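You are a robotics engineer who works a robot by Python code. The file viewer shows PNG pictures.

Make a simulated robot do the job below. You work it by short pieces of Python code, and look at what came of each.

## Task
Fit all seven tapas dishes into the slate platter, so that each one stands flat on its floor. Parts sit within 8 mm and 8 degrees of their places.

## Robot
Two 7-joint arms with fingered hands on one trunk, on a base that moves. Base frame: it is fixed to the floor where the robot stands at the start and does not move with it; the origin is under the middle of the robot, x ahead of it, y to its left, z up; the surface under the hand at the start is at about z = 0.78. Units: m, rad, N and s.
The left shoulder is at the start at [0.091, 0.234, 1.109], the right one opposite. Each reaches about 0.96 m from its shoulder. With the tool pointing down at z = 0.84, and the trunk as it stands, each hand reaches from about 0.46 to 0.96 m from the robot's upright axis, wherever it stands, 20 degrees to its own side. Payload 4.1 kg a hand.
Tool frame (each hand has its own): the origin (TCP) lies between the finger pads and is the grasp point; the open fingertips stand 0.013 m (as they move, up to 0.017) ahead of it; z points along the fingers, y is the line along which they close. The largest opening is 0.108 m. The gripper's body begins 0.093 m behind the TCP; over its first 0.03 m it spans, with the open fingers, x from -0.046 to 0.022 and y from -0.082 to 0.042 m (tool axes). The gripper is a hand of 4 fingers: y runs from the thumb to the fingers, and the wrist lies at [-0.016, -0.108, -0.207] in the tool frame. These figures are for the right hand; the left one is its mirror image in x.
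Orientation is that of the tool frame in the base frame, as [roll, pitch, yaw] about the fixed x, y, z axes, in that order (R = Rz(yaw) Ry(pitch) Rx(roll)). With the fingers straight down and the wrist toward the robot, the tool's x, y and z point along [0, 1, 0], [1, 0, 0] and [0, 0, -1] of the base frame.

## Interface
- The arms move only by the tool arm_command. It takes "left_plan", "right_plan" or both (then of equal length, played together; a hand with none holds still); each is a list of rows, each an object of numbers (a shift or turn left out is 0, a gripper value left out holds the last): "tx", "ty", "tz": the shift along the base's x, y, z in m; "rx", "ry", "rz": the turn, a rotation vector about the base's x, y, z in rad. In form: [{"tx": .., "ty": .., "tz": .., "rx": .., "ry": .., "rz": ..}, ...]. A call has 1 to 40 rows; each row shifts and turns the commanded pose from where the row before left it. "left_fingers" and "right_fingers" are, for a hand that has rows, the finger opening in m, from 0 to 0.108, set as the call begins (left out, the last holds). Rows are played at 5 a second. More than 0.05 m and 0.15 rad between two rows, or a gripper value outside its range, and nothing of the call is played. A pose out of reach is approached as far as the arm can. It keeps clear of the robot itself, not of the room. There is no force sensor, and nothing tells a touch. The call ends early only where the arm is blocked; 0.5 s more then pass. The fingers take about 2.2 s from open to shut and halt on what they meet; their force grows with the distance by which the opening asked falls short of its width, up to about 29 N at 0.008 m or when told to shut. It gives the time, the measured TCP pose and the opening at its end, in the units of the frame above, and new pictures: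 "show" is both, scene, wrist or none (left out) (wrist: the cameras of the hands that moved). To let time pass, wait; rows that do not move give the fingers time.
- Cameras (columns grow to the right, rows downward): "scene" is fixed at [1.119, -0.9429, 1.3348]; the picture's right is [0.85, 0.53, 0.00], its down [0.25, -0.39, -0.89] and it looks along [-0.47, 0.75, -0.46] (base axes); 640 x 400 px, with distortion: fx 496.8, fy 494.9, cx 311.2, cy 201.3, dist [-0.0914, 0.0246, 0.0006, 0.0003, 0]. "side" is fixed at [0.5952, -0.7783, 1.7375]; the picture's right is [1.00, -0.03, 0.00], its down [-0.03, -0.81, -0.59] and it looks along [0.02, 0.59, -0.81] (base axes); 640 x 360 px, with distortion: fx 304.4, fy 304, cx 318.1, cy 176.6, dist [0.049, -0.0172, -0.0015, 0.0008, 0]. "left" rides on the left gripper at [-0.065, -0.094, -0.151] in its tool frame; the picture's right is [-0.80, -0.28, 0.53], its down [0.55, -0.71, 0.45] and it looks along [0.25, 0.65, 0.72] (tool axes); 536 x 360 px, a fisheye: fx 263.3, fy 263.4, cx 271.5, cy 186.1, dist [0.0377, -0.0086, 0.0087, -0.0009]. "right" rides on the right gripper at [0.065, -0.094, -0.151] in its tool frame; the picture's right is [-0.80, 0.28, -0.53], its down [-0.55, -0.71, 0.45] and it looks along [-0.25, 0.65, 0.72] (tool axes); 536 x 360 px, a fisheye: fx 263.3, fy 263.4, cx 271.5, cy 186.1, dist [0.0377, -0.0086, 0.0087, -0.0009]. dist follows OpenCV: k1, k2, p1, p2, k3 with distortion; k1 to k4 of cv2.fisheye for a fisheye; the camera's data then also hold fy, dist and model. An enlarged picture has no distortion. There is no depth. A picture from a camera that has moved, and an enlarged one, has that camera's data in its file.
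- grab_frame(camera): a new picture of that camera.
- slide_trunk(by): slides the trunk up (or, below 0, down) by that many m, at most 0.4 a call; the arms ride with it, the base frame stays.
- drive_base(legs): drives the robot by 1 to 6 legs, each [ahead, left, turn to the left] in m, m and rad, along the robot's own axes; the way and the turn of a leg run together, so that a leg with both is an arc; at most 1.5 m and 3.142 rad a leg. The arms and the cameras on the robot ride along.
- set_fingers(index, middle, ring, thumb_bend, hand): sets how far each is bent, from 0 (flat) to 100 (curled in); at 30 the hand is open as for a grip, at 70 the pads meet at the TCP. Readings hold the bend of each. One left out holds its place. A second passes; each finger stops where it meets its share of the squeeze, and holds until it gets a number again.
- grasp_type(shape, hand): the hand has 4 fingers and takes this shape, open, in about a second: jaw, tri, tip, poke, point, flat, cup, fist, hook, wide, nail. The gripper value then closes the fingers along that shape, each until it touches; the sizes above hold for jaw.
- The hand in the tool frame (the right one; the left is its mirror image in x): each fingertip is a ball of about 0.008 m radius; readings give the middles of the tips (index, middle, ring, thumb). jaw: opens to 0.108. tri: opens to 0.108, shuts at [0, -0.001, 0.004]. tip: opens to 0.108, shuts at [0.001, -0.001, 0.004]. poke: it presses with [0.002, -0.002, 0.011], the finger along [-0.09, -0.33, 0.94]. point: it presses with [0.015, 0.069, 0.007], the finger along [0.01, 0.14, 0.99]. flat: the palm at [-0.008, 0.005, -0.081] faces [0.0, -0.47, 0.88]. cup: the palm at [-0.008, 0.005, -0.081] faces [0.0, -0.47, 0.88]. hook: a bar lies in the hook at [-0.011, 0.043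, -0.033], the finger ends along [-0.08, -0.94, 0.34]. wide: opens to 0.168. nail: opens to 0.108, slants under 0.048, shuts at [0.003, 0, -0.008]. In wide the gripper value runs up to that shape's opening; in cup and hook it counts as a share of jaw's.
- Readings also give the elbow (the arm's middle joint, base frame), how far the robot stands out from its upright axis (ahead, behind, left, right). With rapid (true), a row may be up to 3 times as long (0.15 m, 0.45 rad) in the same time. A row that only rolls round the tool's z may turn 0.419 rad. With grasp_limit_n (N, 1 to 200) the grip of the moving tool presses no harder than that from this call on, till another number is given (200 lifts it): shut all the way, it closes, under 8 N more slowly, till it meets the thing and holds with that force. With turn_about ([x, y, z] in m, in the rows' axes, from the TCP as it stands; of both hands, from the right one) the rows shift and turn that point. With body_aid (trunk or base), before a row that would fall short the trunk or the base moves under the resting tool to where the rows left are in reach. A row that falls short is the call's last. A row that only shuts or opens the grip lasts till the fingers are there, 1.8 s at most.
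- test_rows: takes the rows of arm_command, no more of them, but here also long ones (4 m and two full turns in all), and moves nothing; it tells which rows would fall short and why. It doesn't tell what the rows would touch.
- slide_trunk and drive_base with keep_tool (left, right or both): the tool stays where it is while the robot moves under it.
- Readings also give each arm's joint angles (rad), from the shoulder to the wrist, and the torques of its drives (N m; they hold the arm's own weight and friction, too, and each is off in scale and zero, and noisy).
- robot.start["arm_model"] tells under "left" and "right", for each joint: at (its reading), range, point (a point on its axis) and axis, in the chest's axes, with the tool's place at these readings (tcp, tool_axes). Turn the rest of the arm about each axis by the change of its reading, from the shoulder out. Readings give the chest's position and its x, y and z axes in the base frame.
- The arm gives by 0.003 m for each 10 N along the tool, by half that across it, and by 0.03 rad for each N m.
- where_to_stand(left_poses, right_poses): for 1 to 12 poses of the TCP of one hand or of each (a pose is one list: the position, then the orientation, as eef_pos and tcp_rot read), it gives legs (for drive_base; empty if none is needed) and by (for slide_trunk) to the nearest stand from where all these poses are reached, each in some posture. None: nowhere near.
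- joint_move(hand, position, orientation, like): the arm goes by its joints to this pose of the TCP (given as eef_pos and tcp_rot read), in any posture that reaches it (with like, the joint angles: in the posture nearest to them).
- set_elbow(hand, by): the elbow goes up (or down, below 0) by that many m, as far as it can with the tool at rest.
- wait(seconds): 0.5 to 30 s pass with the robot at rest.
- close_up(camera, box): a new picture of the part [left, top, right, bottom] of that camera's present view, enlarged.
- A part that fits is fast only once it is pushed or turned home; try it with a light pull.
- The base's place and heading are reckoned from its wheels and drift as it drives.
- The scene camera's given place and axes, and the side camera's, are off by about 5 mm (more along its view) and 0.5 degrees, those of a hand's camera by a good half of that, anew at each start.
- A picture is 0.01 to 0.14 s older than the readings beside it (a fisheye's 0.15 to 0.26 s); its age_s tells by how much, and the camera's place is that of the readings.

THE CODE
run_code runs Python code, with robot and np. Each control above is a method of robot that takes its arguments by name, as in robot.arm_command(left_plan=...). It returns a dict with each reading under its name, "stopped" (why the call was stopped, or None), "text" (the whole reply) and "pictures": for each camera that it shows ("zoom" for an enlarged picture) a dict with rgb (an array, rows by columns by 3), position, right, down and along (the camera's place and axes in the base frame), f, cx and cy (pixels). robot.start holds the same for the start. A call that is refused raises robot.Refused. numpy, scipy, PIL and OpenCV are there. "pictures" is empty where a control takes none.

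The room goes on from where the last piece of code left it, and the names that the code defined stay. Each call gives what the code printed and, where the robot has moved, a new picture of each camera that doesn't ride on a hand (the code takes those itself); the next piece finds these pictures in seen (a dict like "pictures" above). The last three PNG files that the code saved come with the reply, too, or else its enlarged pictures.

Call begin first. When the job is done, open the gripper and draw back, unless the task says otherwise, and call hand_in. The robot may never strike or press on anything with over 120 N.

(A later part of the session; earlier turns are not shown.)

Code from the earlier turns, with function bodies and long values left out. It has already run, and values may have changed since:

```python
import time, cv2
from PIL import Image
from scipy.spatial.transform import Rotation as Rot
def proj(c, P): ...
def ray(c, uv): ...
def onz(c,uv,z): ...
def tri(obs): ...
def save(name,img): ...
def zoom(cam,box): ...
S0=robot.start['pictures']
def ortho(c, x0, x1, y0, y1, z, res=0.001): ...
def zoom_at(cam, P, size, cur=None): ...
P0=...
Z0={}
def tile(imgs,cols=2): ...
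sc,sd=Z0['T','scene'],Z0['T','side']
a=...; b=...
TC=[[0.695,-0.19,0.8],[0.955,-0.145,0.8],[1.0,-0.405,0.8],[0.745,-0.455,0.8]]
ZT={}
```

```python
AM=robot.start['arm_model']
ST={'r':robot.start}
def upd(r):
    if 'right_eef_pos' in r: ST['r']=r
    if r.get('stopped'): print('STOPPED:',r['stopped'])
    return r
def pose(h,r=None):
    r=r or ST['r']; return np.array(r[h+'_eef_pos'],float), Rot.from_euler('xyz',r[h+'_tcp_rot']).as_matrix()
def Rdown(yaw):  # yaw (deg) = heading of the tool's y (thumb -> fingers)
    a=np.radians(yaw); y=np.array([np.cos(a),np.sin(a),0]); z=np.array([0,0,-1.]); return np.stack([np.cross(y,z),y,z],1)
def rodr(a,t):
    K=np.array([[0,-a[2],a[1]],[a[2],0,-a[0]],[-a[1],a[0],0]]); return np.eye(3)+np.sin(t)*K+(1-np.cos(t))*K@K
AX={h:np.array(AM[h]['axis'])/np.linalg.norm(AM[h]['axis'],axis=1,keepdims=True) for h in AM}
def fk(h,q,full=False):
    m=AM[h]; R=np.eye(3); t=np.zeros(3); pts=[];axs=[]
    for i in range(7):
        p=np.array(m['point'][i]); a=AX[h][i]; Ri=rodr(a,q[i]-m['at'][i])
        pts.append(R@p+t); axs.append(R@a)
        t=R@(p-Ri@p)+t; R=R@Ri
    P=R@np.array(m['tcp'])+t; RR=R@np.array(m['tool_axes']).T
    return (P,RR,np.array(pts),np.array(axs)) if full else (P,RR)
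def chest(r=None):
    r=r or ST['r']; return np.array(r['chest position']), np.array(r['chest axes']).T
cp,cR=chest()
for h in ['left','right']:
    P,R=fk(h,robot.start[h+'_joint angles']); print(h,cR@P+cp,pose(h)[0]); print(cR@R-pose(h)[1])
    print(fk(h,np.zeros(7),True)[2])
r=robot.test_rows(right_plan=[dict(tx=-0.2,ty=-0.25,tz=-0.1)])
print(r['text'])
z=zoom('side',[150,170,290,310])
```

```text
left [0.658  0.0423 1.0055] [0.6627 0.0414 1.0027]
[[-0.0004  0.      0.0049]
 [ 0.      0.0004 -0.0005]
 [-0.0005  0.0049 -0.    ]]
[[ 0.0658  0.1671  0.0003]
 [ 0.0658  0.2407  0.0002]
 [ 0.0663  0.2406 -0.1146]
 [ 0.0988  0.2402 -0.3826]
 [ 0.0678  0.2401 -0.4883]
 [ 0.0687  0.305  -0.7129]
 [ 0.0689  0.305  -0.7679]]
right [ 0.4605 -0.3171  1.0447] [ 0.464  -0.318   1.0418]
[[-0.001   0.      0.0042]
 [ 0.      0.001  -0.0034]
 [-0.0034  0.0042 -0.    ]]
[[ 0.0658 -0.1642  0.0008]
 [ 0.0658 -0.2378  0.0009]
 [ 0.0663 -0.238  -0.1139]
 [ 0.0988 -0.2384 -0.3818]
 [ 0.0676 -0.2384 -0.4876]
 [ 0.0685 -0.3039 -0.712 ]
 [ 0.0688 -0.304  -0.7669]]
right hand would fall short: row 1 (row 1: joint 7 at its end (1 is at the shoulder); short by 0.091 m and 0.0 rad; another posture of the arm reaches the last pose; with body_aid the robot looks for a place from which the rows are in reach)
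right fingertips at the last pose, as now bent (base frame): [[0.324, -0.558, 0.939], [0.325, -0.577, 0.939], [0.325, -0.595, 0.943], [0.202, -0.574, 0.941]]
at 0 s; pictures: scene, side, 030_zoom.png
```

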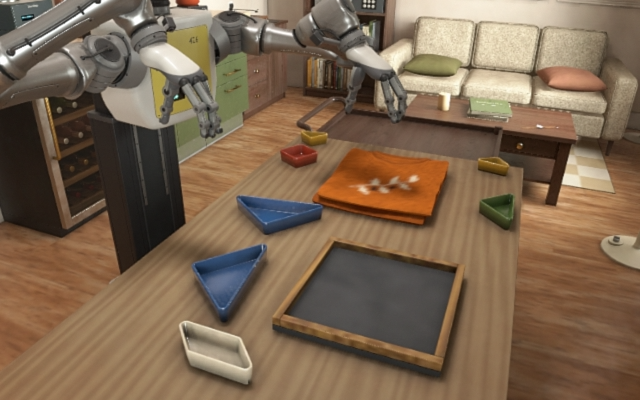

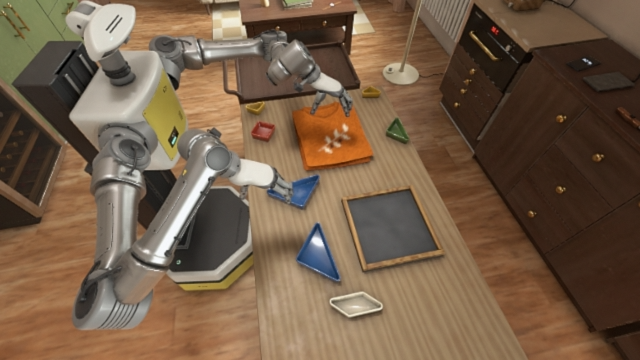

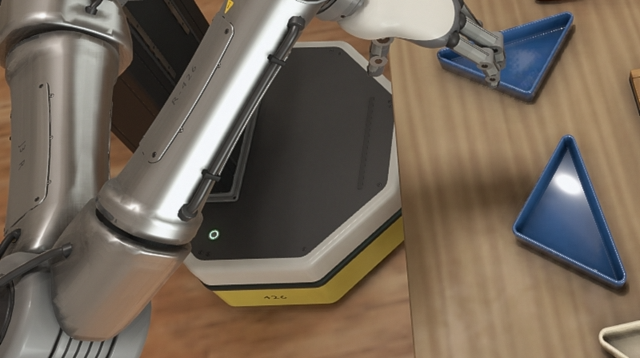

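```python
LIM={h:np.array(AM[h]['range']) for h in AM}
def ik(h,P,R,q0,it=60,center=0.0):
    # P,R in chest frame
    q=np.array(q0,float); lo,hi=LIM[h][:,0]+0.03,LIM[h][:,1]-0.03
    for k in range(it):
        p,r,pts,axs=fk(h,q,True)
        e=np.r_[P-p,0.3*Rot.from_matrix(R@r.T).as_rotvec()]
        if np.linalg.norm(e)<2e-4 and (center==0 or k>it-10): break
        J=np.vstack([np.cross(axs,p-pts).T,0.3*axs.T])
        n=np.linalg.norm(e); e=e*min(1,0.15/max(n,1e-9))
        Jp=J.T@np.linalg.inv(J@J.T+1e-4*np.eye(6)); dq=Jp@e
        if center and k<it-10:
            g=(1/(q-LIM[h][:,0])**2-1/(LIM[h][:,1]-q)**2); g=np.clip(g*center,-0.15,0.15)
            dq+=(np.eye(7)-np.linalg.pinv(J)@J)@g
        dq*=min(1,0.5/max(np.abs(dq).max(),1e-9))
        q=np.clip(q+dq,lo,hi)
    p,r=fk(h,q); err=np.linalg.norm(np.r_[P-p,0.3*Rot.from_matrix(R@r.T).as_rotvec()])
    return q,err
def margin(h,q): return np.minimum(q-LIM[h][:,0],LIM[h][:,1]-q)
rng=np.random.default_rng(0)
def sols(h,P,R,n=10):
    out=[]
    for i in range(n):
        q0=LIM[h][:,0]+(0.15+0.7*rng.random(7))*(LIM[h][:,1]-LIM[h][:,0])
        q,e=ik(h,P,R,q0,60,0.05)
        if e<1e-3: out.append(q)
    return out
t=time.time()
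for zc in [1.093,1.25]:
  for xy in [(0.5,-0.1),(0.55,-0.25),(0.65,-0.2)]:
    print('chest z',zc,xy)
    for yaw in range(-180,180,30):
        s=sols('right',np.array([xy[0],xy[1],0.81-zc]),Rdown(yaw),8)
        best={}
        for q in s:
            k=int(np.sign(q[5])); m=margin('right',q).min()
            if k not in best or m>best[k][0]: best[k]=(m,q)
        print('  ',yaw,' | '.join('%.2f %s ez%.2f'%(m,np.round(q,1),fk('right',q,True)[2][3][2]+zc) for k,(m,q) in sorted(best.items())))
print(time.time()-t)
```

```text
chest z 1.093 (0.5, -0.1)
   -180 0.49 [ 1.5  0.7 -1.8  1.4 -0.9  1.5  0.8] ez1.13
   -150 0.35 [ 1.6  0.6 -1.8  1.4 -1.   1.7  0.5] ez1.15
   -120 0.23 [ 1.6  0.6 -1.6  1.9  1.9 -1.8 -2.6] ez1.15 | 0.33 [ 1.7  0.5 -1.9  1.5 -1.2  1.7  0.1] ez1.17
   -90 0.41 [ 1.8  0.5 -1.9  1.7 -1.4  1.6 -0.2] ez1.21
   -60 
   -30 0.04 [ 0.3 -0.3 -0.4  2.1 -0.8 -2.   0.6] ez0.76 | 0.44 [ 1.8  0.7 -1.9  2.1 -2.   1.4 -0.7] ez1.23
   0 0.10 [ 0.7  0.6 -1.   2.4  0.4 -1.9  1.4] ez0.87 | 0.32 [ 1.6  0.9 -1.7  2.2 -2.3  1.3 -1.3] ez1.18
   30 0.09 [ 0.6  0.7 -0.8  2.4  0.6 -1.6  0.8] ez0.86 | 0.34 [ 1.3  1.1 -1.4  2.2 -2.2  1.  -2.1] ez1.12
   60 0.15 [ 1.1  1.1 -1.3  2.4  0.9 -0.9  0.6] ez1.05 | 0.24 [ 2.   0.9 -2.3  2.  -2.1  0.1 -2.2] ez1.29
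   90 0.30 [ 1.   1.  -1.   2.2  1.5 -1.  -0.3] ez1.02 | 0.69 [ 1.3  1.1 -1.5  1.8 -1.1  0.7  2.3] ez1.11
   120 0.50 [ 1.1  1.  -1.1  2.   1.9 -1.2 -0.9] ez1.05
   150 0.62 [ 1.3  0.8 -1.3  1.8  2.1 -1.4 -1.5] ez1.08 | 0.69 [ 1.4  0.8 -1.6  1.5 -0.9  1.3  1.2] ez1.11
chest z 1.093 (0.55, -0.25)
   -180 0.21 [ 1.3  0.9 -1.3  1.6  2.1 -1.8 -2.1] ez1.10 | 0.31 [ 1.4  0.9 -1.7  1.3 -1.   1.7  0.5] ez1.13
   -150 0.12 [ 1.4  0.9 -1.4  1.7  1.9 -1.9 -2.5] ez1.11 | 0.25 [ 1.5  0.9 -1.8  1.3 -1.2  1.8  0.2] ez1.15
   -120 0.29 [ 1.6  0.8 -1.8  1.5 -1.4  1.7 -0.1] ez1.17
   -90 0.39 [ 1.7  0.9 -1.9  1.7 -1.7  1.6 -0.4] ez1.20
   -60 0.04 [ 0.5 -0.4  0.1  1.9 -1.  -1.9  0.6] ez0.79 | 0.54 [ 1.7  1.  -1.9  1.9 -1.9  1.5 -0.7] ez1.21
   -30 0.16 [ 0.9  1.1 -1.2  2.4  0.6 -1.7  1.9] ez1.02
   0 0.17 [ 0.5  0.9 -0.6  2.3  0.5 -1.6  1.1] ez0.90 | 0.41 [ 1.2  1.3 -1.3  2.1 -2.2  1.1 -1.9] ez1.13
   30 0.22 [ 0.6  1.3 -0.9  2.3  0.9 -1.   0.7] ez1.01 | 0.35 [ 1.2  1.4 -1.4  2.  -1.9  0.6 -2.6] ez1.14
   60 0.60 [ 1.3  1.4 -1.7  1.8 -1.1  0.5  2.4] ez1.15
   90 0.55 [ 0.8  1.2 -0.8  2.   1.8 -1.1 -0.8] ez1.03 | 0.91 [ 1.1  1.3 -1.3  1.6 -0.9  1.   1.8] ez1.08
   120 0.64 [ 1.1  1.1 -1.   1.8  2.1 -1.4 -1.3] ez1.07 | 0.73 [ 1.2  1.1 -1.5  1.4 -0.8  1.3  1.3] ez1.10
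   150 0.40 [ 1.2  1.  -1.2  1.7  2.1 -1.6 -1.8] ez1.09 | 0.49 [ 1.4  1.  -1.7  1.3 -0.8  1.5  0.9] ez1.11
chest z 1.093 (0.65, -0.2)
   -180 0.23 [ 1.6  0.5 -2.3  0.7 -0.5  1.7  0.2] ez1.14
   -150 0.09 [ 1.5  0.6 -1.7  0.8 -1.3  1.9 -0.1] ez1.11
   -120 0.20 [ 1.6  0.6 -1.8  1.  -1.4  1.8 -0.4] ez1.14
   -90 0.16 [ 1.5  0.7 -1.6  1.7  1.4 -1.9  2.8] ez1.12
   -60 0.06 [ 0.7 -0.3  0.2  1.5 -1.  -1.8  0.9] ez0.83 | 0.60 [ 1.7  0.8 -1.9  1.5 -1.8  1.4 -0.9] ez1.20
   -30 0.40 [ 1.1  0.9 -1.3  2.   0.7 -1.6  1.9] ez1.04 | 0.77 [ 1.6  0.9 -1.7  1.7 -2.1  1.2 -1.3] ez1.18
   0 0.48 [ 0.8  0.9 -0.9  2.   0.6 -1.5  1.1] ez0.94 | 0.72 [ 1.4  1.1 -1.5  1.8 -2.1  1.  -1.9] ez1.15
   30 0.52 [ 0.9  1.1 -1.   2.   0.9 -1.   0.7] ez1.01 | 0.23 [ 1.3  1.1 -1.5  1.6 -1.7  0.6 -2.8] ez1.13
   60 0.67 [ 0.9  1.  -0.8  1.8  1.4 -1.  -0.1] ez1.00
   90 0.82 [ 1.   1.  -0.9  1.6  1.8 -1.2 -0.9] ez1.03 | 0.98 [ 1.2  1.  -1.5  1.2 -0.8  1.   1.8] ez1.08
   120 0.53 [ 1.2  0.8 -1.1  1.3  2.1 -1.5 -1.4] ez1.06 | 0.62 [ 1.3  0.8 -1.6  1.  -0.7  1.4  1.2] ez1.09
   150 0.19 [ 1.3  0.7 -1.1  1.1  2.  -1.8 -1.9] ez1.05 | 0.30 [ 1.4  0.7 -1.7  0.8 -0.8  1.7  0.8] ez1.09
chest z 1.25 (0.5, -0.1)
   -180 0.56 [ 1.3  0.6 -1.6  1.6  2.  -1.4 -2. ] ez1.18 | 0.59 [ 1.3  0.5 -1.8  1.2 -1.   1.4  0.7] ez1.18
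   -150 0.46 [ 1.4  0.4 -1.8  1.2 -1.2  1.5  0.4] ez1.19
   -120 0.44 [ 1.4  0.4 -1.9  1.3 -1.4  1.6  0.1] ez1.21
   -90 0.10 [ 1.5  0.4 -2.   1.9  1.4 -1.5 -2.9] ez1.23
   -60 0.03 [ 0.1 -0.4 -0.4  1.7 -1.  -1.7  1.3] ez0.90 | 0.56 [ 1.5  0.4 -2.   1.7 -2.   1.5 -0.4] ez1.25
   -30 0.28 [ 0.1 -0.1 -0.6  1.9 -0.6 -1.7  0.9] ez0.88 | 0.56 [ 1.5  0.5 -2.   1.9 -2.3  1.4 -0.6] ez1.25
   0 0.43 [ 0.2  0.4 -0.8  2.1 -0.1 -1.6  0.9] ez0.90 | 0.23 [ 1.3  0.7 -1.7  2.  -2.6  1.3 -1.3] ez1.20
   30 0.36 [ 0.6  0.8 -1.3  2.1  0.2 -1.1  1.1] ez1.05 | 0.29 [ 1.   0.9 -1.4  2.  -2.6  0.9 -2.1] ez1.15
   60 0.42 [ 0.9  1.  -1.6  2.1  0.5 -0.6  0.7] ez1.14 | 0.22 [ 0.4  0.7 -0.6  1.8 -2.1  1.1  2.8] ez0.98
   90 0.52 [ 0.7  0.8 -1.   2.   1.3 -1.  -0.5] ez1.06 | 0.89 [ 1.   0.9 -1.5  1.6 -1.3  0.6  2.1] ez1.15
   120 0.69 [ 0.9  0.8 -1.2  1.8  1.7 -1.1 -1.1] ez1.12 | 1.04 [ 1.   0.8 -1.5  1.4 -1.1  1.   1.5] ez1.14
   150 0.71 [ 1.1  0.7 -1.4  1.7  1.9 -1.3 -1.6] ez1.14 | 0.76 [ 1.2  0.7 -1.6  1.3 -1.   1.2  1.1] ez1.16
chest z 1.25 (0.55, -0.25)
   -180 0.39 [ 1.1  0.8 -1.5  1.4  1.9 -1.6 -2.3] ez1.17 | 0.46 [ 1.2  0.7 -1.8  1.  -1.1  1.5  0.4] ez1.19
   -150 0.36 [ 1.2  0.7 -1.6  1.5  1.8 -1.6 -2.6] ez1.19 | 0.41 [ 1.3  0.7 -1.8  1.1 -1.3  1.6  0.1] ez1.20
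   -120 0.45 [ 1.4  0.7 -1.9  1.3 -1.6  1.6 -0.2] ez1.22
   -90 0.06 [ 0.4 -0.3  0.1  1.5 -1.  -1.8  1.4] ez0.92 | 0.54 [ 1.4  0.7 -1.9  1.5 -1.8  1.5 -0.4] ez1.24
   -60 0.07 [ 0.2 -0.3  0.1  1.7 -0.9 -1.5  0.9] ez0.90 | 0.63 [ 1.4  0.8 -1.9  1.7 -2.2  1.4 -0.6] ez1.25
   -30 0.39 [ 0.2  0.2 -0.4  1.9 -0.3 -1.6  0.9] ez0.88 | 0.36 [ 1.3  1.  -1.7  1.9 -2.5  1.3 -1.1] ez1.23
   0 0.45 [ 0.3  0.8 -0.8  2.1  0.2 -1.3  1. ] ez0.98 | 0.27 [ 0.9  1.1 -1.3  1.9 -2.6  1.  -1.8] ez1.17
   30 0.49 [ 0.7  1.2 -1.4  2.   0.4 -0.6  1. ] ez1.15 | 0.58 [ 1.1  1.2 -1.6  1.8 -2.3  0.5 -2.4] ez1.22
   60 0.56 [ 0.4  1.  -0.7  1.9  1.2 -0.9 -0.3] ez1.05 | 0.66 [ 1.1  1.2 -1.9  1.6 -0.7  0.2  1.9] ez1.23
   90 0.74 [ 0.7  1.  -0.9  1.8  1.7 -1.  -1. ] ez1.11 | 1.12 [ 0.9  1.1 -1.4  1.4 -1.   0.8  1.6] ez1.15
   120 0.74 [ 0.9  1.  -1.1  1.6  1.9 -1.3 -1.5] ez1.13 | 0.83 [ 1.   1.  -1.5  1.2 -0.9  1.2  1.2] ez1.15
   150 0.56 [ 1.1  0.9 -1.3  1.5  2.  -1.4 -1.9] ez1.16 | 0.61 [ 1.1  0.8 -1.7  1.1 -0.9  1.4  0.8] ez1.18
chest z 1.25 (0.65, -0.2)
   -180 0.14 [ 1.2  0.4 -1.2  0.7  1.7 -1.9 -2.6] ez1.13 | 0.13 [ 1.3 -0.1  1.8  0.7  1.5  1.9 -0.4] ez1.13
   -150 0.09 [ 1.2  0.4 -1.5  0.9  1.6 -1.8 -2.9] ez1.15 | 0.14 [ 1.4 -0.3  1.8  0.9  1.3  1.7 -0.9] ez1.14
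   -120 0.08 [ 0.9 -0.3  0.4  0.8 -0.9 -1.9  2.2] ez1.02 | 0.35 [ 1.3  0.4 -1.8  0.7 -1.6  1.7 -0.5] ez1.18
   -90 0.05 [ 0.7 -0.4  0.3  1.1 -1.1 -1.7  1.6] ez0.98 | 0.53 [ 1.4  0.5 -1.9  1.  -1.8  1.5 -0.6] ez1.22
   -60 0.30 [ 0.5 -0.1 -0.2  1.4 -0.6 -1.7  1.3] ez0.93 | 0.69 [ 1.4  0.6 -1.9  1.3 -2.   1.3 -0.9] ez1.23
   -30 0.52 [ 0.8  0.7 -1.2  1.7  0.3 -1.5  1.8] ez1.06 | 0.55 [ 1.4  0.7 -1.8  1.5 -2.3  1.1 -1.2] ez1.24
   0 0.74 [ 0.6  0.7 -1.   1.8  0.3 -1.2  1.2] ez1.03 | 0.44 [ 1.2  0.9 -1.5  1.6 -2.4  0.9 -1.8] ez1.20
   30 0.76 [ 0.6  0.8 -1.   1.8  0.7 -0.9  0.5] ez1.06
   60 0.88 [ 0.7  0.8 -0.9  1.6  1.3 -0.9 -0.3] ez1.07 | 0.74 [ 0.9  0.9 -1.2  1.2 -1.3  0.7  2.3] ez1.13
   90 0.93 [ 0.9  0.8 -1.   1.4  1.7 -1.1 -1.1] ez1.10 | 0.96 [ 1.   0.8 -1.4  1.  -0.9  1.   1.5] ez1.14
   120 0.61 [ 1.   0.7 -1.1  1.1  1.9 -1.4 -1.6] ez1.12 | 0.65 [ 1.1  0.6 -1.6  0.7 -0.7  1.3  1. ] ez1.14
   150 0.29 [ 1.1  0.5 -1.1  0.8  1.8 -1.7 -2.1] ez1.13 | 0.24 [ 1.2  0.4 -1.7  0.3 -0.9  1.7  0.5] ez1.13
22.05587387084961
at 0 s; pictures: none, as the robot has not moved
```

```python
def rows_to(p0,R0,p1,R1,step=0.03,astep=0.10,n=None,ease=False):
    d=np.asarray(p1,float)-p0; rv=Rot.from_matrix(R1@R0.T).as_rotvec()
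    if n is None: n=max(1,int(np.ceil(max(np.linalg.norm(d)/step,np.linalg.norm(rv)/astep)-1e-9)))
    w=np.ones(n)
    if ease and n>=2: w=np.r_[0.3,0.7,np.ones(n-2),0.7,0.3]
    w=w/w.sum()
    return [dict(tx=float(d[0]*a),ty=float(d[1]*a),tz=float(d[2]*a),rx=float(rv[0]*a),ry=float(rv[1]*a),rz=float(rv[2]*a)) for a in w]
def yaw_of(R): return np.degrees(np.arctan2(R[1,1],R[0,1]))
def show(h):
    p,R=pose(h); r=ST['r']
    print(h,'pos',p,'yaw %.2f'%yaw_of(R),'zaxis',R[:,2],'open',r[h+'_opening'],'q',np.round(r[h+'_joint angles'],2),'elb',r[h+'_elbow'],'t',r['clock'])
def play(h,rows,fingers=None,**kw):
    for i in range(0,len(rows),40):
        a={h+'_plan':rows[i:i+40]}
        if fingers is not None: a[h+'_fingers']=float(fingers)
        r=upd(robot.arm_command(**a,**kw))
        if r.get('stopped'): print(r['text'][:600]); break
    return r
def check(h,rows):
    t=robot.test_rows(**{h+'_plan':rows[:40]})['text']
    ok='fall short' not in t.split('\n')[0] or 'no row' in t.split('\n')[0]
    return ok,t
def goto(h,p=None,R=None,step=0.03,astep=0.10,fingers=None,test=True,ease=True,quiet=False,**kw):
    p0,R0=pose(h)
    if p is None: p=p0
    if R is None: R=R0
    if np.isscalar(R): R=Rdown(R)
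    rows=rows_to(p0,R0,p,R,step,astep,ease=ease)
    if test:
        ok,t=check(h,rows)
        if not ok: print('NOT MOVED:',t); return None
    r=play(h,rows,fingers,**kw)
    if not quiet: show(h)
    return r
print(robot.test_rows(right_plan=[dict(tx=0.1)])['text'])
r=goto('right',[0.56,-0.32,1.0],0)
g=robot.grab_frame(camera='right'); print(g['text']); print(g.keys())
save('a.png',g['pictures']['right']['rgb'])
```

```text
every row is in reach
right fingertips at the last pose, as now bent (base frame): [[0.624, -0.308, 1.039], [0.625, -0.327, 1.039], [0.625, -0.345, 1.043], [0.502, -0.324, 1.041]]
right pos [ 0.5588 -0.3204  1.0006] yaw 0.01 zaxis [-0.0006  0.003  -1.    ] open 0.1077 q [ 0.83  1.32 -0.3   2.   -1.9   1.57 -2.42] elb [0.258, -0.5794, 1.0838] t 2.2
taken
dict_keys(['stopped', 'text', 'taken', 'pictures'])
at 2 s; pictures: scene, side, a.png
```

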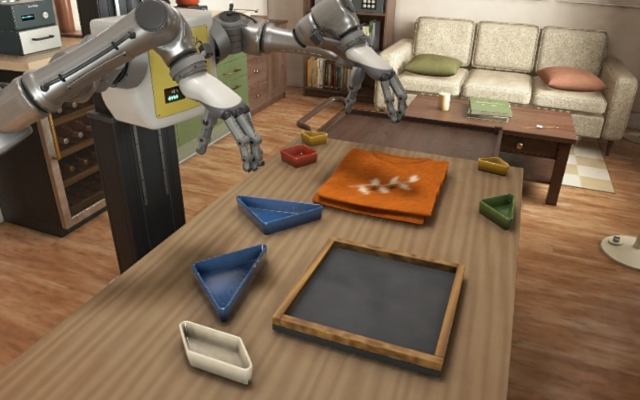

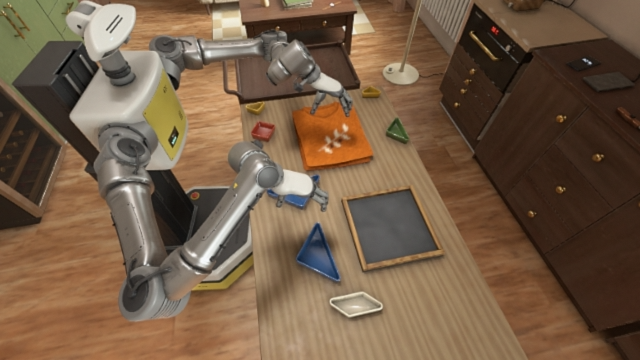

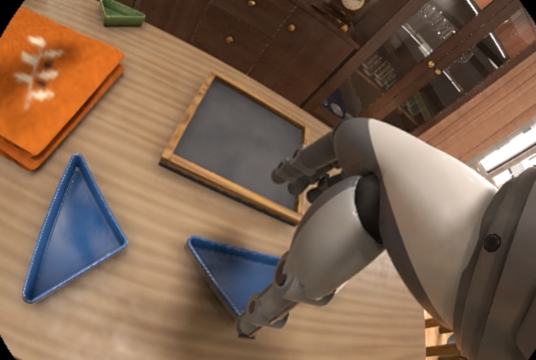

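```python
def grab(cam): return robot.grab_frame(camera=cam)['pictures'][cam]
def wzoom(cam,pts,g=None,pad=8):
    g=g or grab(cam)
    uv=proj(g,pts); H,W=g['rgb'].shape[:2]
    l,t=np.maximum(uv.min(0)-pad,0); r,b=np.minimum(uv.max(0)+pad,[W,H])
    if r-l<20 or b-t<20: return None
    z=dict(zoom(cam,[l,t,r,b])); z['cam']=cam; z['parent']={k:g[k] for k in ['position','right','down','along']}
    return z
def box_pts(c,s,z0=0.78,z1=0.815): return np.array([[c[0]+a*s,c[1]+b*s,z] for a in(-1,1) for b in(-1,1) for z in(z0,z1)])
TCp=np.array([[0.698,-0.195,0.8],[0.96,-0.152,0.8],[1.004,-0.416,0.8],[0.742,-0.46,0.8]])
CAL=[]
def calshot(h):
    g=grab(h); out=[]
    for name,pts in [('T',TCp),('B2',box_pts([0.6,-0.39],0.09)),('B1',box_pts([0.52,-0.15],0.09)),('W',box_pts([0.71,-0.56],0.07))]:
        z=wzoom(h,pts,g)
        if z is not None: z['obj']=name; z['tcp']=pose(h); out.append(z)
    g=dict(g); g['cam']=h; g['tcp']=pose(h)
    CAL.append((g,out)); return g,out
g,o=calshot('right')
print({k:v for k,v in o[0].items() if k!='rgb'}); print({k:v for k,v in g.items() if k!='rgb'})
goto('right',[0.66,-0.45,1.0],-10); calshot('right')
goto('right',[0.62,-0.55,1.02],10); calshot('right')
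goto('right',[0.66,-0.30,1.02],-55); calshot('right')
save('a.png',tile([c[0]['rgb'] for c in CAL]))
save('b.png',tile([c[1][0]['rgb'] for c in CAL]))
```

```text
{'position': array([ 0.4662, -0.2567,  1.1517]), 'right': array([ 0.2842, -0.7991,  0.5297]), 'down': array([-0.7062, -0.5482, -0.4481]), 'along': array([ 0.6485, -0.2467, -0.7202]), 'f': 749.0, 'cx': 388.6, 'cy': 389.5, 'age_s': 0.214, 'cam': 'right', 'parent': {'position': array([ 0.4662, -0.2567,  1.1517]), 'right': array([ 0.2842, -0.7991,  0.5297]), 'down': array([-0.7062, -0.5482, -0.4481]), 'along': array([ 0.6485, -0.2467, -0.7202])}, 'obj': 'T', 'tcp': (array([ 0.5588, -0.3204,  1.0006]), array([[-0.0002,  1.    , -0.0006],
       [ 1.    ,  0.0002,  0.003 ],
       [ 0.003 , -0.0006, -1.    ]]))}
{'position': array([ 0.4662, -0.2567,  1.1517]), 'right': array([ 0.2842, -0.7991,  0.5297]), 'down': array([-0.7062, -0.5482, -0.4481]), 'along': array([ 0.6485, -0.2467, -0.7202]), 'f': 263.3, 'cx': 271.5, 'cy': 186.1, 'fy': 263.4, 'dist': array([ 0.0377, -0.0086,  0.0087, -0.0009]), 'model': 'fisheye', 'age_s': 0.214, 'cam': 'right', 'tcp': (array([ 0.5588, -0.3204,  1.0006]), array([[-0.0002,  1.    , -0.0006],
       [ 1.    ,  0.0002,  0.003 ],
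       [ 0.003 , -0.0006, -1.    ]]))}
right pos [ 0.6612 -0.4484  1.0004] yaw -9.90 zaxis [-0.0038 -0.0064 -1.    ] open 0.1077 q [ 0.88  1.31 -0.35  1.53 -1.99  1.47 -2.69] elb [0.2714, -0.5734, 1.086] t 4.2
NOT MOVED: right hand would fall short: row 4, 5, 6 (row 4: joint 7 at its end (1 is at the shoulder); short by 0.024 m and 0.07 rad; another posture of the arm reaches the last pose; with body_aid the robot looks for a place from which the rows are in reach)
right fingertips at the last pose, as now bent (base frame): [[0.678, -0.531, 1.017], [0.682, -0.55, 1.017], [0.685, -0.567, 1.021], [0.56, -0.568, 1.018]]
right pos [ 0.6617 -0.3001  1.0209] yaw -55.22 zaxis [ 0.0057 -0.0029 -1.    ] open 0.1077 q [ 1.41  1.06 -0.89  1.61 -2.16  2.   -1.58] elb [0.3843, -0.4757, 1.1544] t 6.6
at 7 s; pictures: scene, side, a.png, b.png
```

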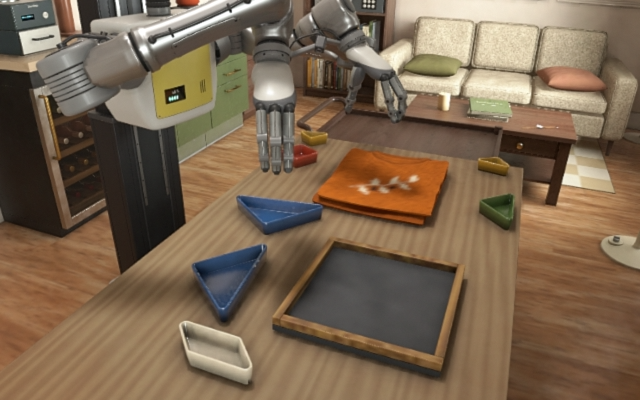

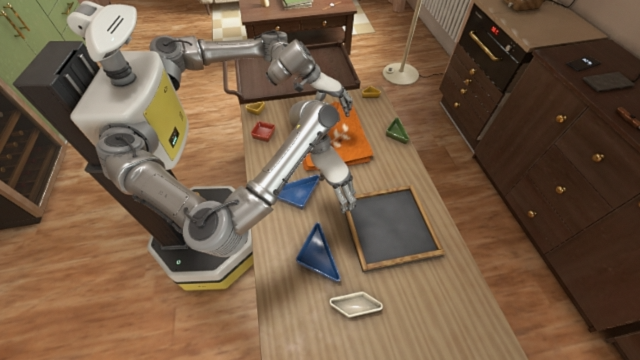

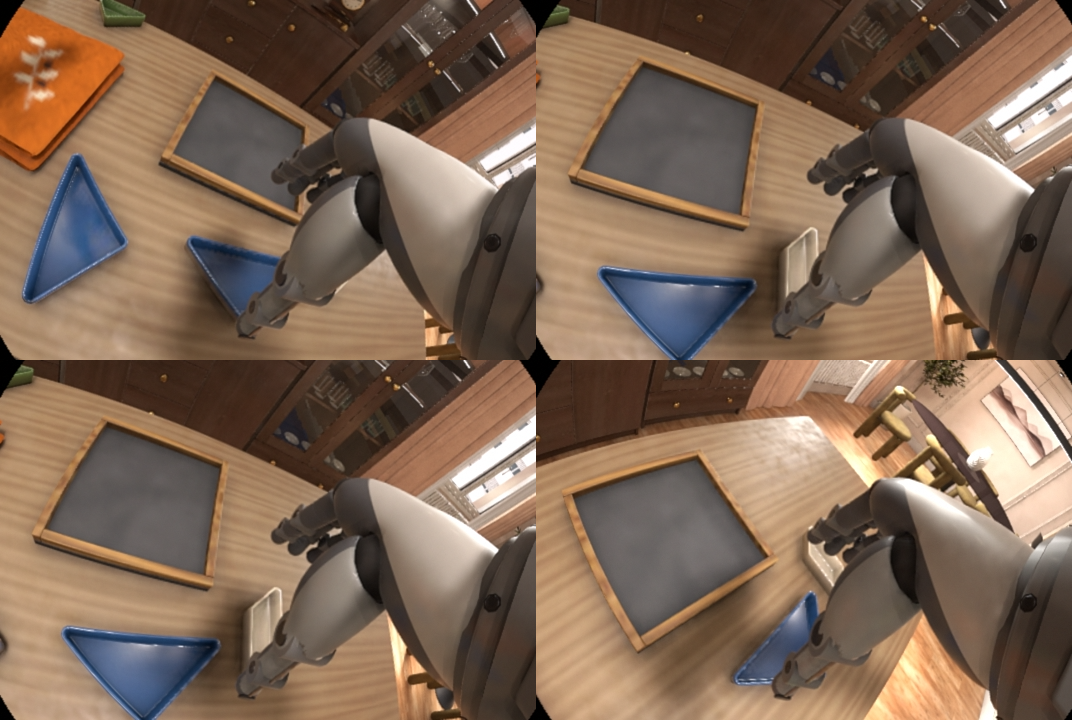

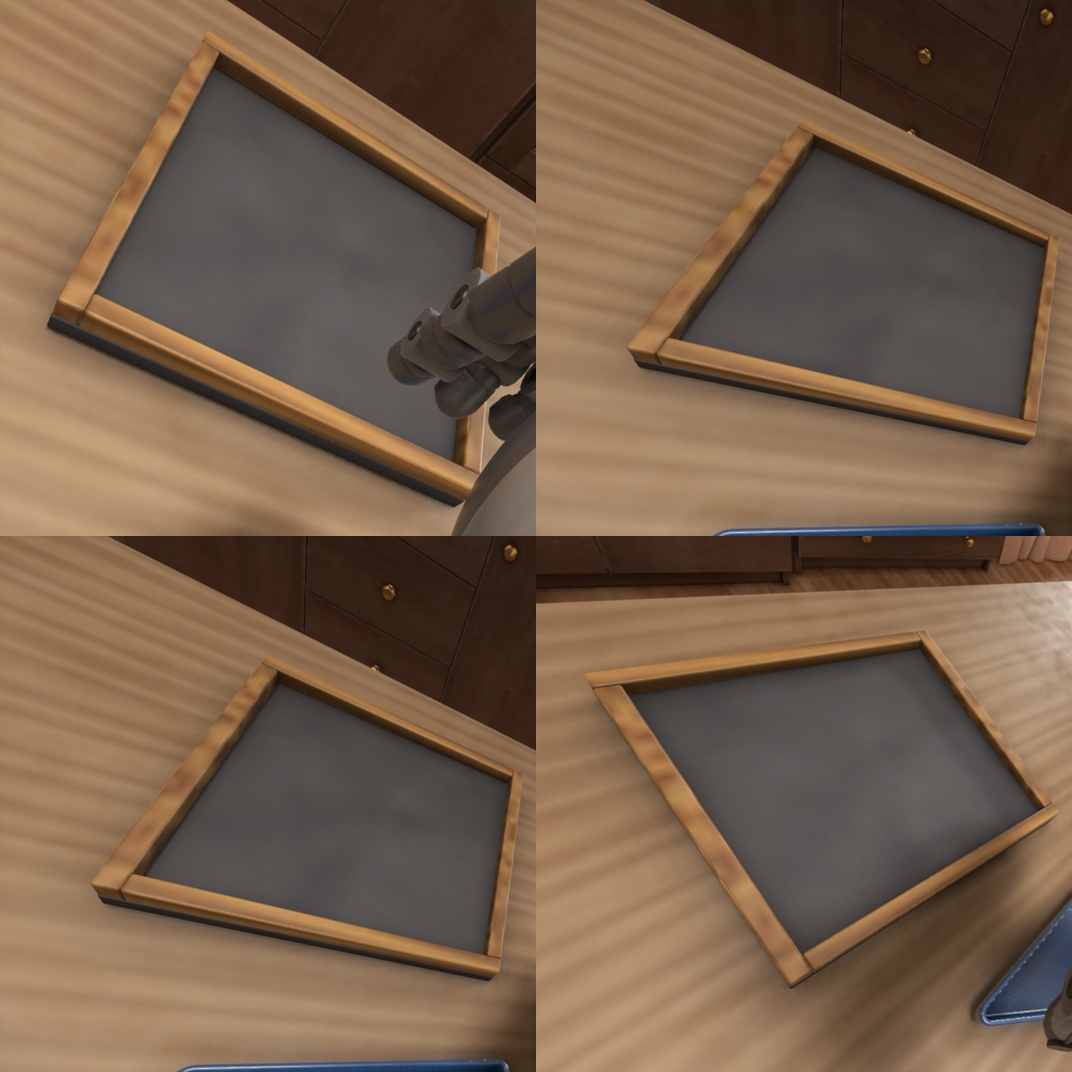

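```python
CAL.pop(2)
def tryshot(h,p,R,names=None):
    r=goto(h,p,R)
    if r is None: return
    upd(robot.wait(seconds=0.5))
    return calshot(h)
tryshot('right',[0.76,-0.33,0.93],-45)
tryshot('right',[0.74,-0.45,0.92],-15)
tryshot('right',[0.62,-0.62,0.93],-25)
tryshot('right',[0.54,-0.48,0.93],-15)
tryshot('right',[0.55,-0.40,1.05],Rot.from_euler('y',15,degrees=True).as_matrix()@Rdown(-20))
tryshot('right',[0.52,-0.25,0.95],-10)
goto('right',[0.52,-0.45,1.05],-15)
calshot('left')
tryshot('left',[0.66,-0.08,0.96],10)
tryshot('left',[0.70,-0.05,0.98],-25)
tryshot('left',[0.55,0.0,1.0],-30)
save('a.png',tile([c[0]['rgb'] for c in CAL[3:]],3))
```

```text
right pos [ 0.7569 -0.3289  0.9298] yaw -45.08 zaxis [-0.0018  0.0018 -1.    ] open 0.1077 q [ 1.37  1.   -1.08  1.3  -2.19  1.57 -1.82] elb [0.3991, -0.4653, 1.1311] t 8.4
right pos [ 0.7406 -0.4497  0.9178] yaw -15.12 zaxis [-0.0064 -0.0024 -1.    ] open 0.1077 q [ 1.17  1.27 -0.99  1.28 -1.9   1.11 -2.56] elb [0.313, -0.5462, 1.1211] t 10.9
right pos [ 0.6195 -0.6218  0.9323] yaw -24.57 zaxis [ 0.0028 -0.0002 -1.    ] open 0.1077 q [ 0.91  1.67 -0.94  1.37 -1.67  0.95 -2.66] elb [0.1766, -0.6041, 1.163] t 13.6
right pos [ 0.5387 -0.4796  0.9306] yaw -15.00 zaxis [ 0.0023  0.0025 -1.    ] open 0.1077 q [ 0.87  1.83 -0.9   1.91 -1.78  0.94 -2.35] elb [0.1329, -0.6054, 1.2012] t 16.1
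right pos [ 0.5504 -0.3992  1.0506] yaw -20.91 zaxis [-0.2584 -0.0037 -0.966 ] open 0.1077 q [ 1.3   1.51 -0.85  1.73 -1.69  1.7  -2.32] elb [0.2477, -0.5792, 1.1915] t 18.5
right pos [ 0.5206 -0.25    0.9475] yaw -10.24 zaxis [-0.0034  0.0016 -1.    ] open 0.1077 q [ 1.2   1.35 -0.87  2.22 -1.99  1.54 -1.84] elb [0.2949, -0.5606, 1.1465] t 21.1
right pos [ 0.5189 -0.452   1.0505] yaw -14.31 zaxis [-0.0002 -0.0031 -1.    ] open 0.1077 q [ 1.05  1.87 -0.76  1.92 -1.6   1.22 -2.43] elb [0.1172, -0.5958, 1.2229] t 24.1
left pos [ 0.6594 -0.0773  0.9589] yaw 10.21 zaxis [ 0.0034  0.0016 -1.    ] open 0.1078 q [ 1.48  0.39 -1.15  1.74  0.88 -1.8   1.68] elb [0.4753, 0.2475, 1.0909] t 25.9
left pos [ 0.6998 -0.0509  0.98  ] yaw -24.85 zaxis [-0.0011  0.0038 -1.    ] open 0.1078 q [ 1.44  0.56 -1.07  1.71  1.01 -1.38  0.98] elb [0.4679, 0.3119, 1.1015] t 29.0
left pos [0.5498 0.0001 0.9991] yaw -30.24 zaxis [ 0.0012 -0.003  -1.    ] open 0.1078 q [ 1.37  0.78 -0.97  2.28  1.09 -1.54  1.19] elb [0.4405, 0.3988, 1.0984] t 31.5
at 32 s; pictures: scene, side, a.png
```

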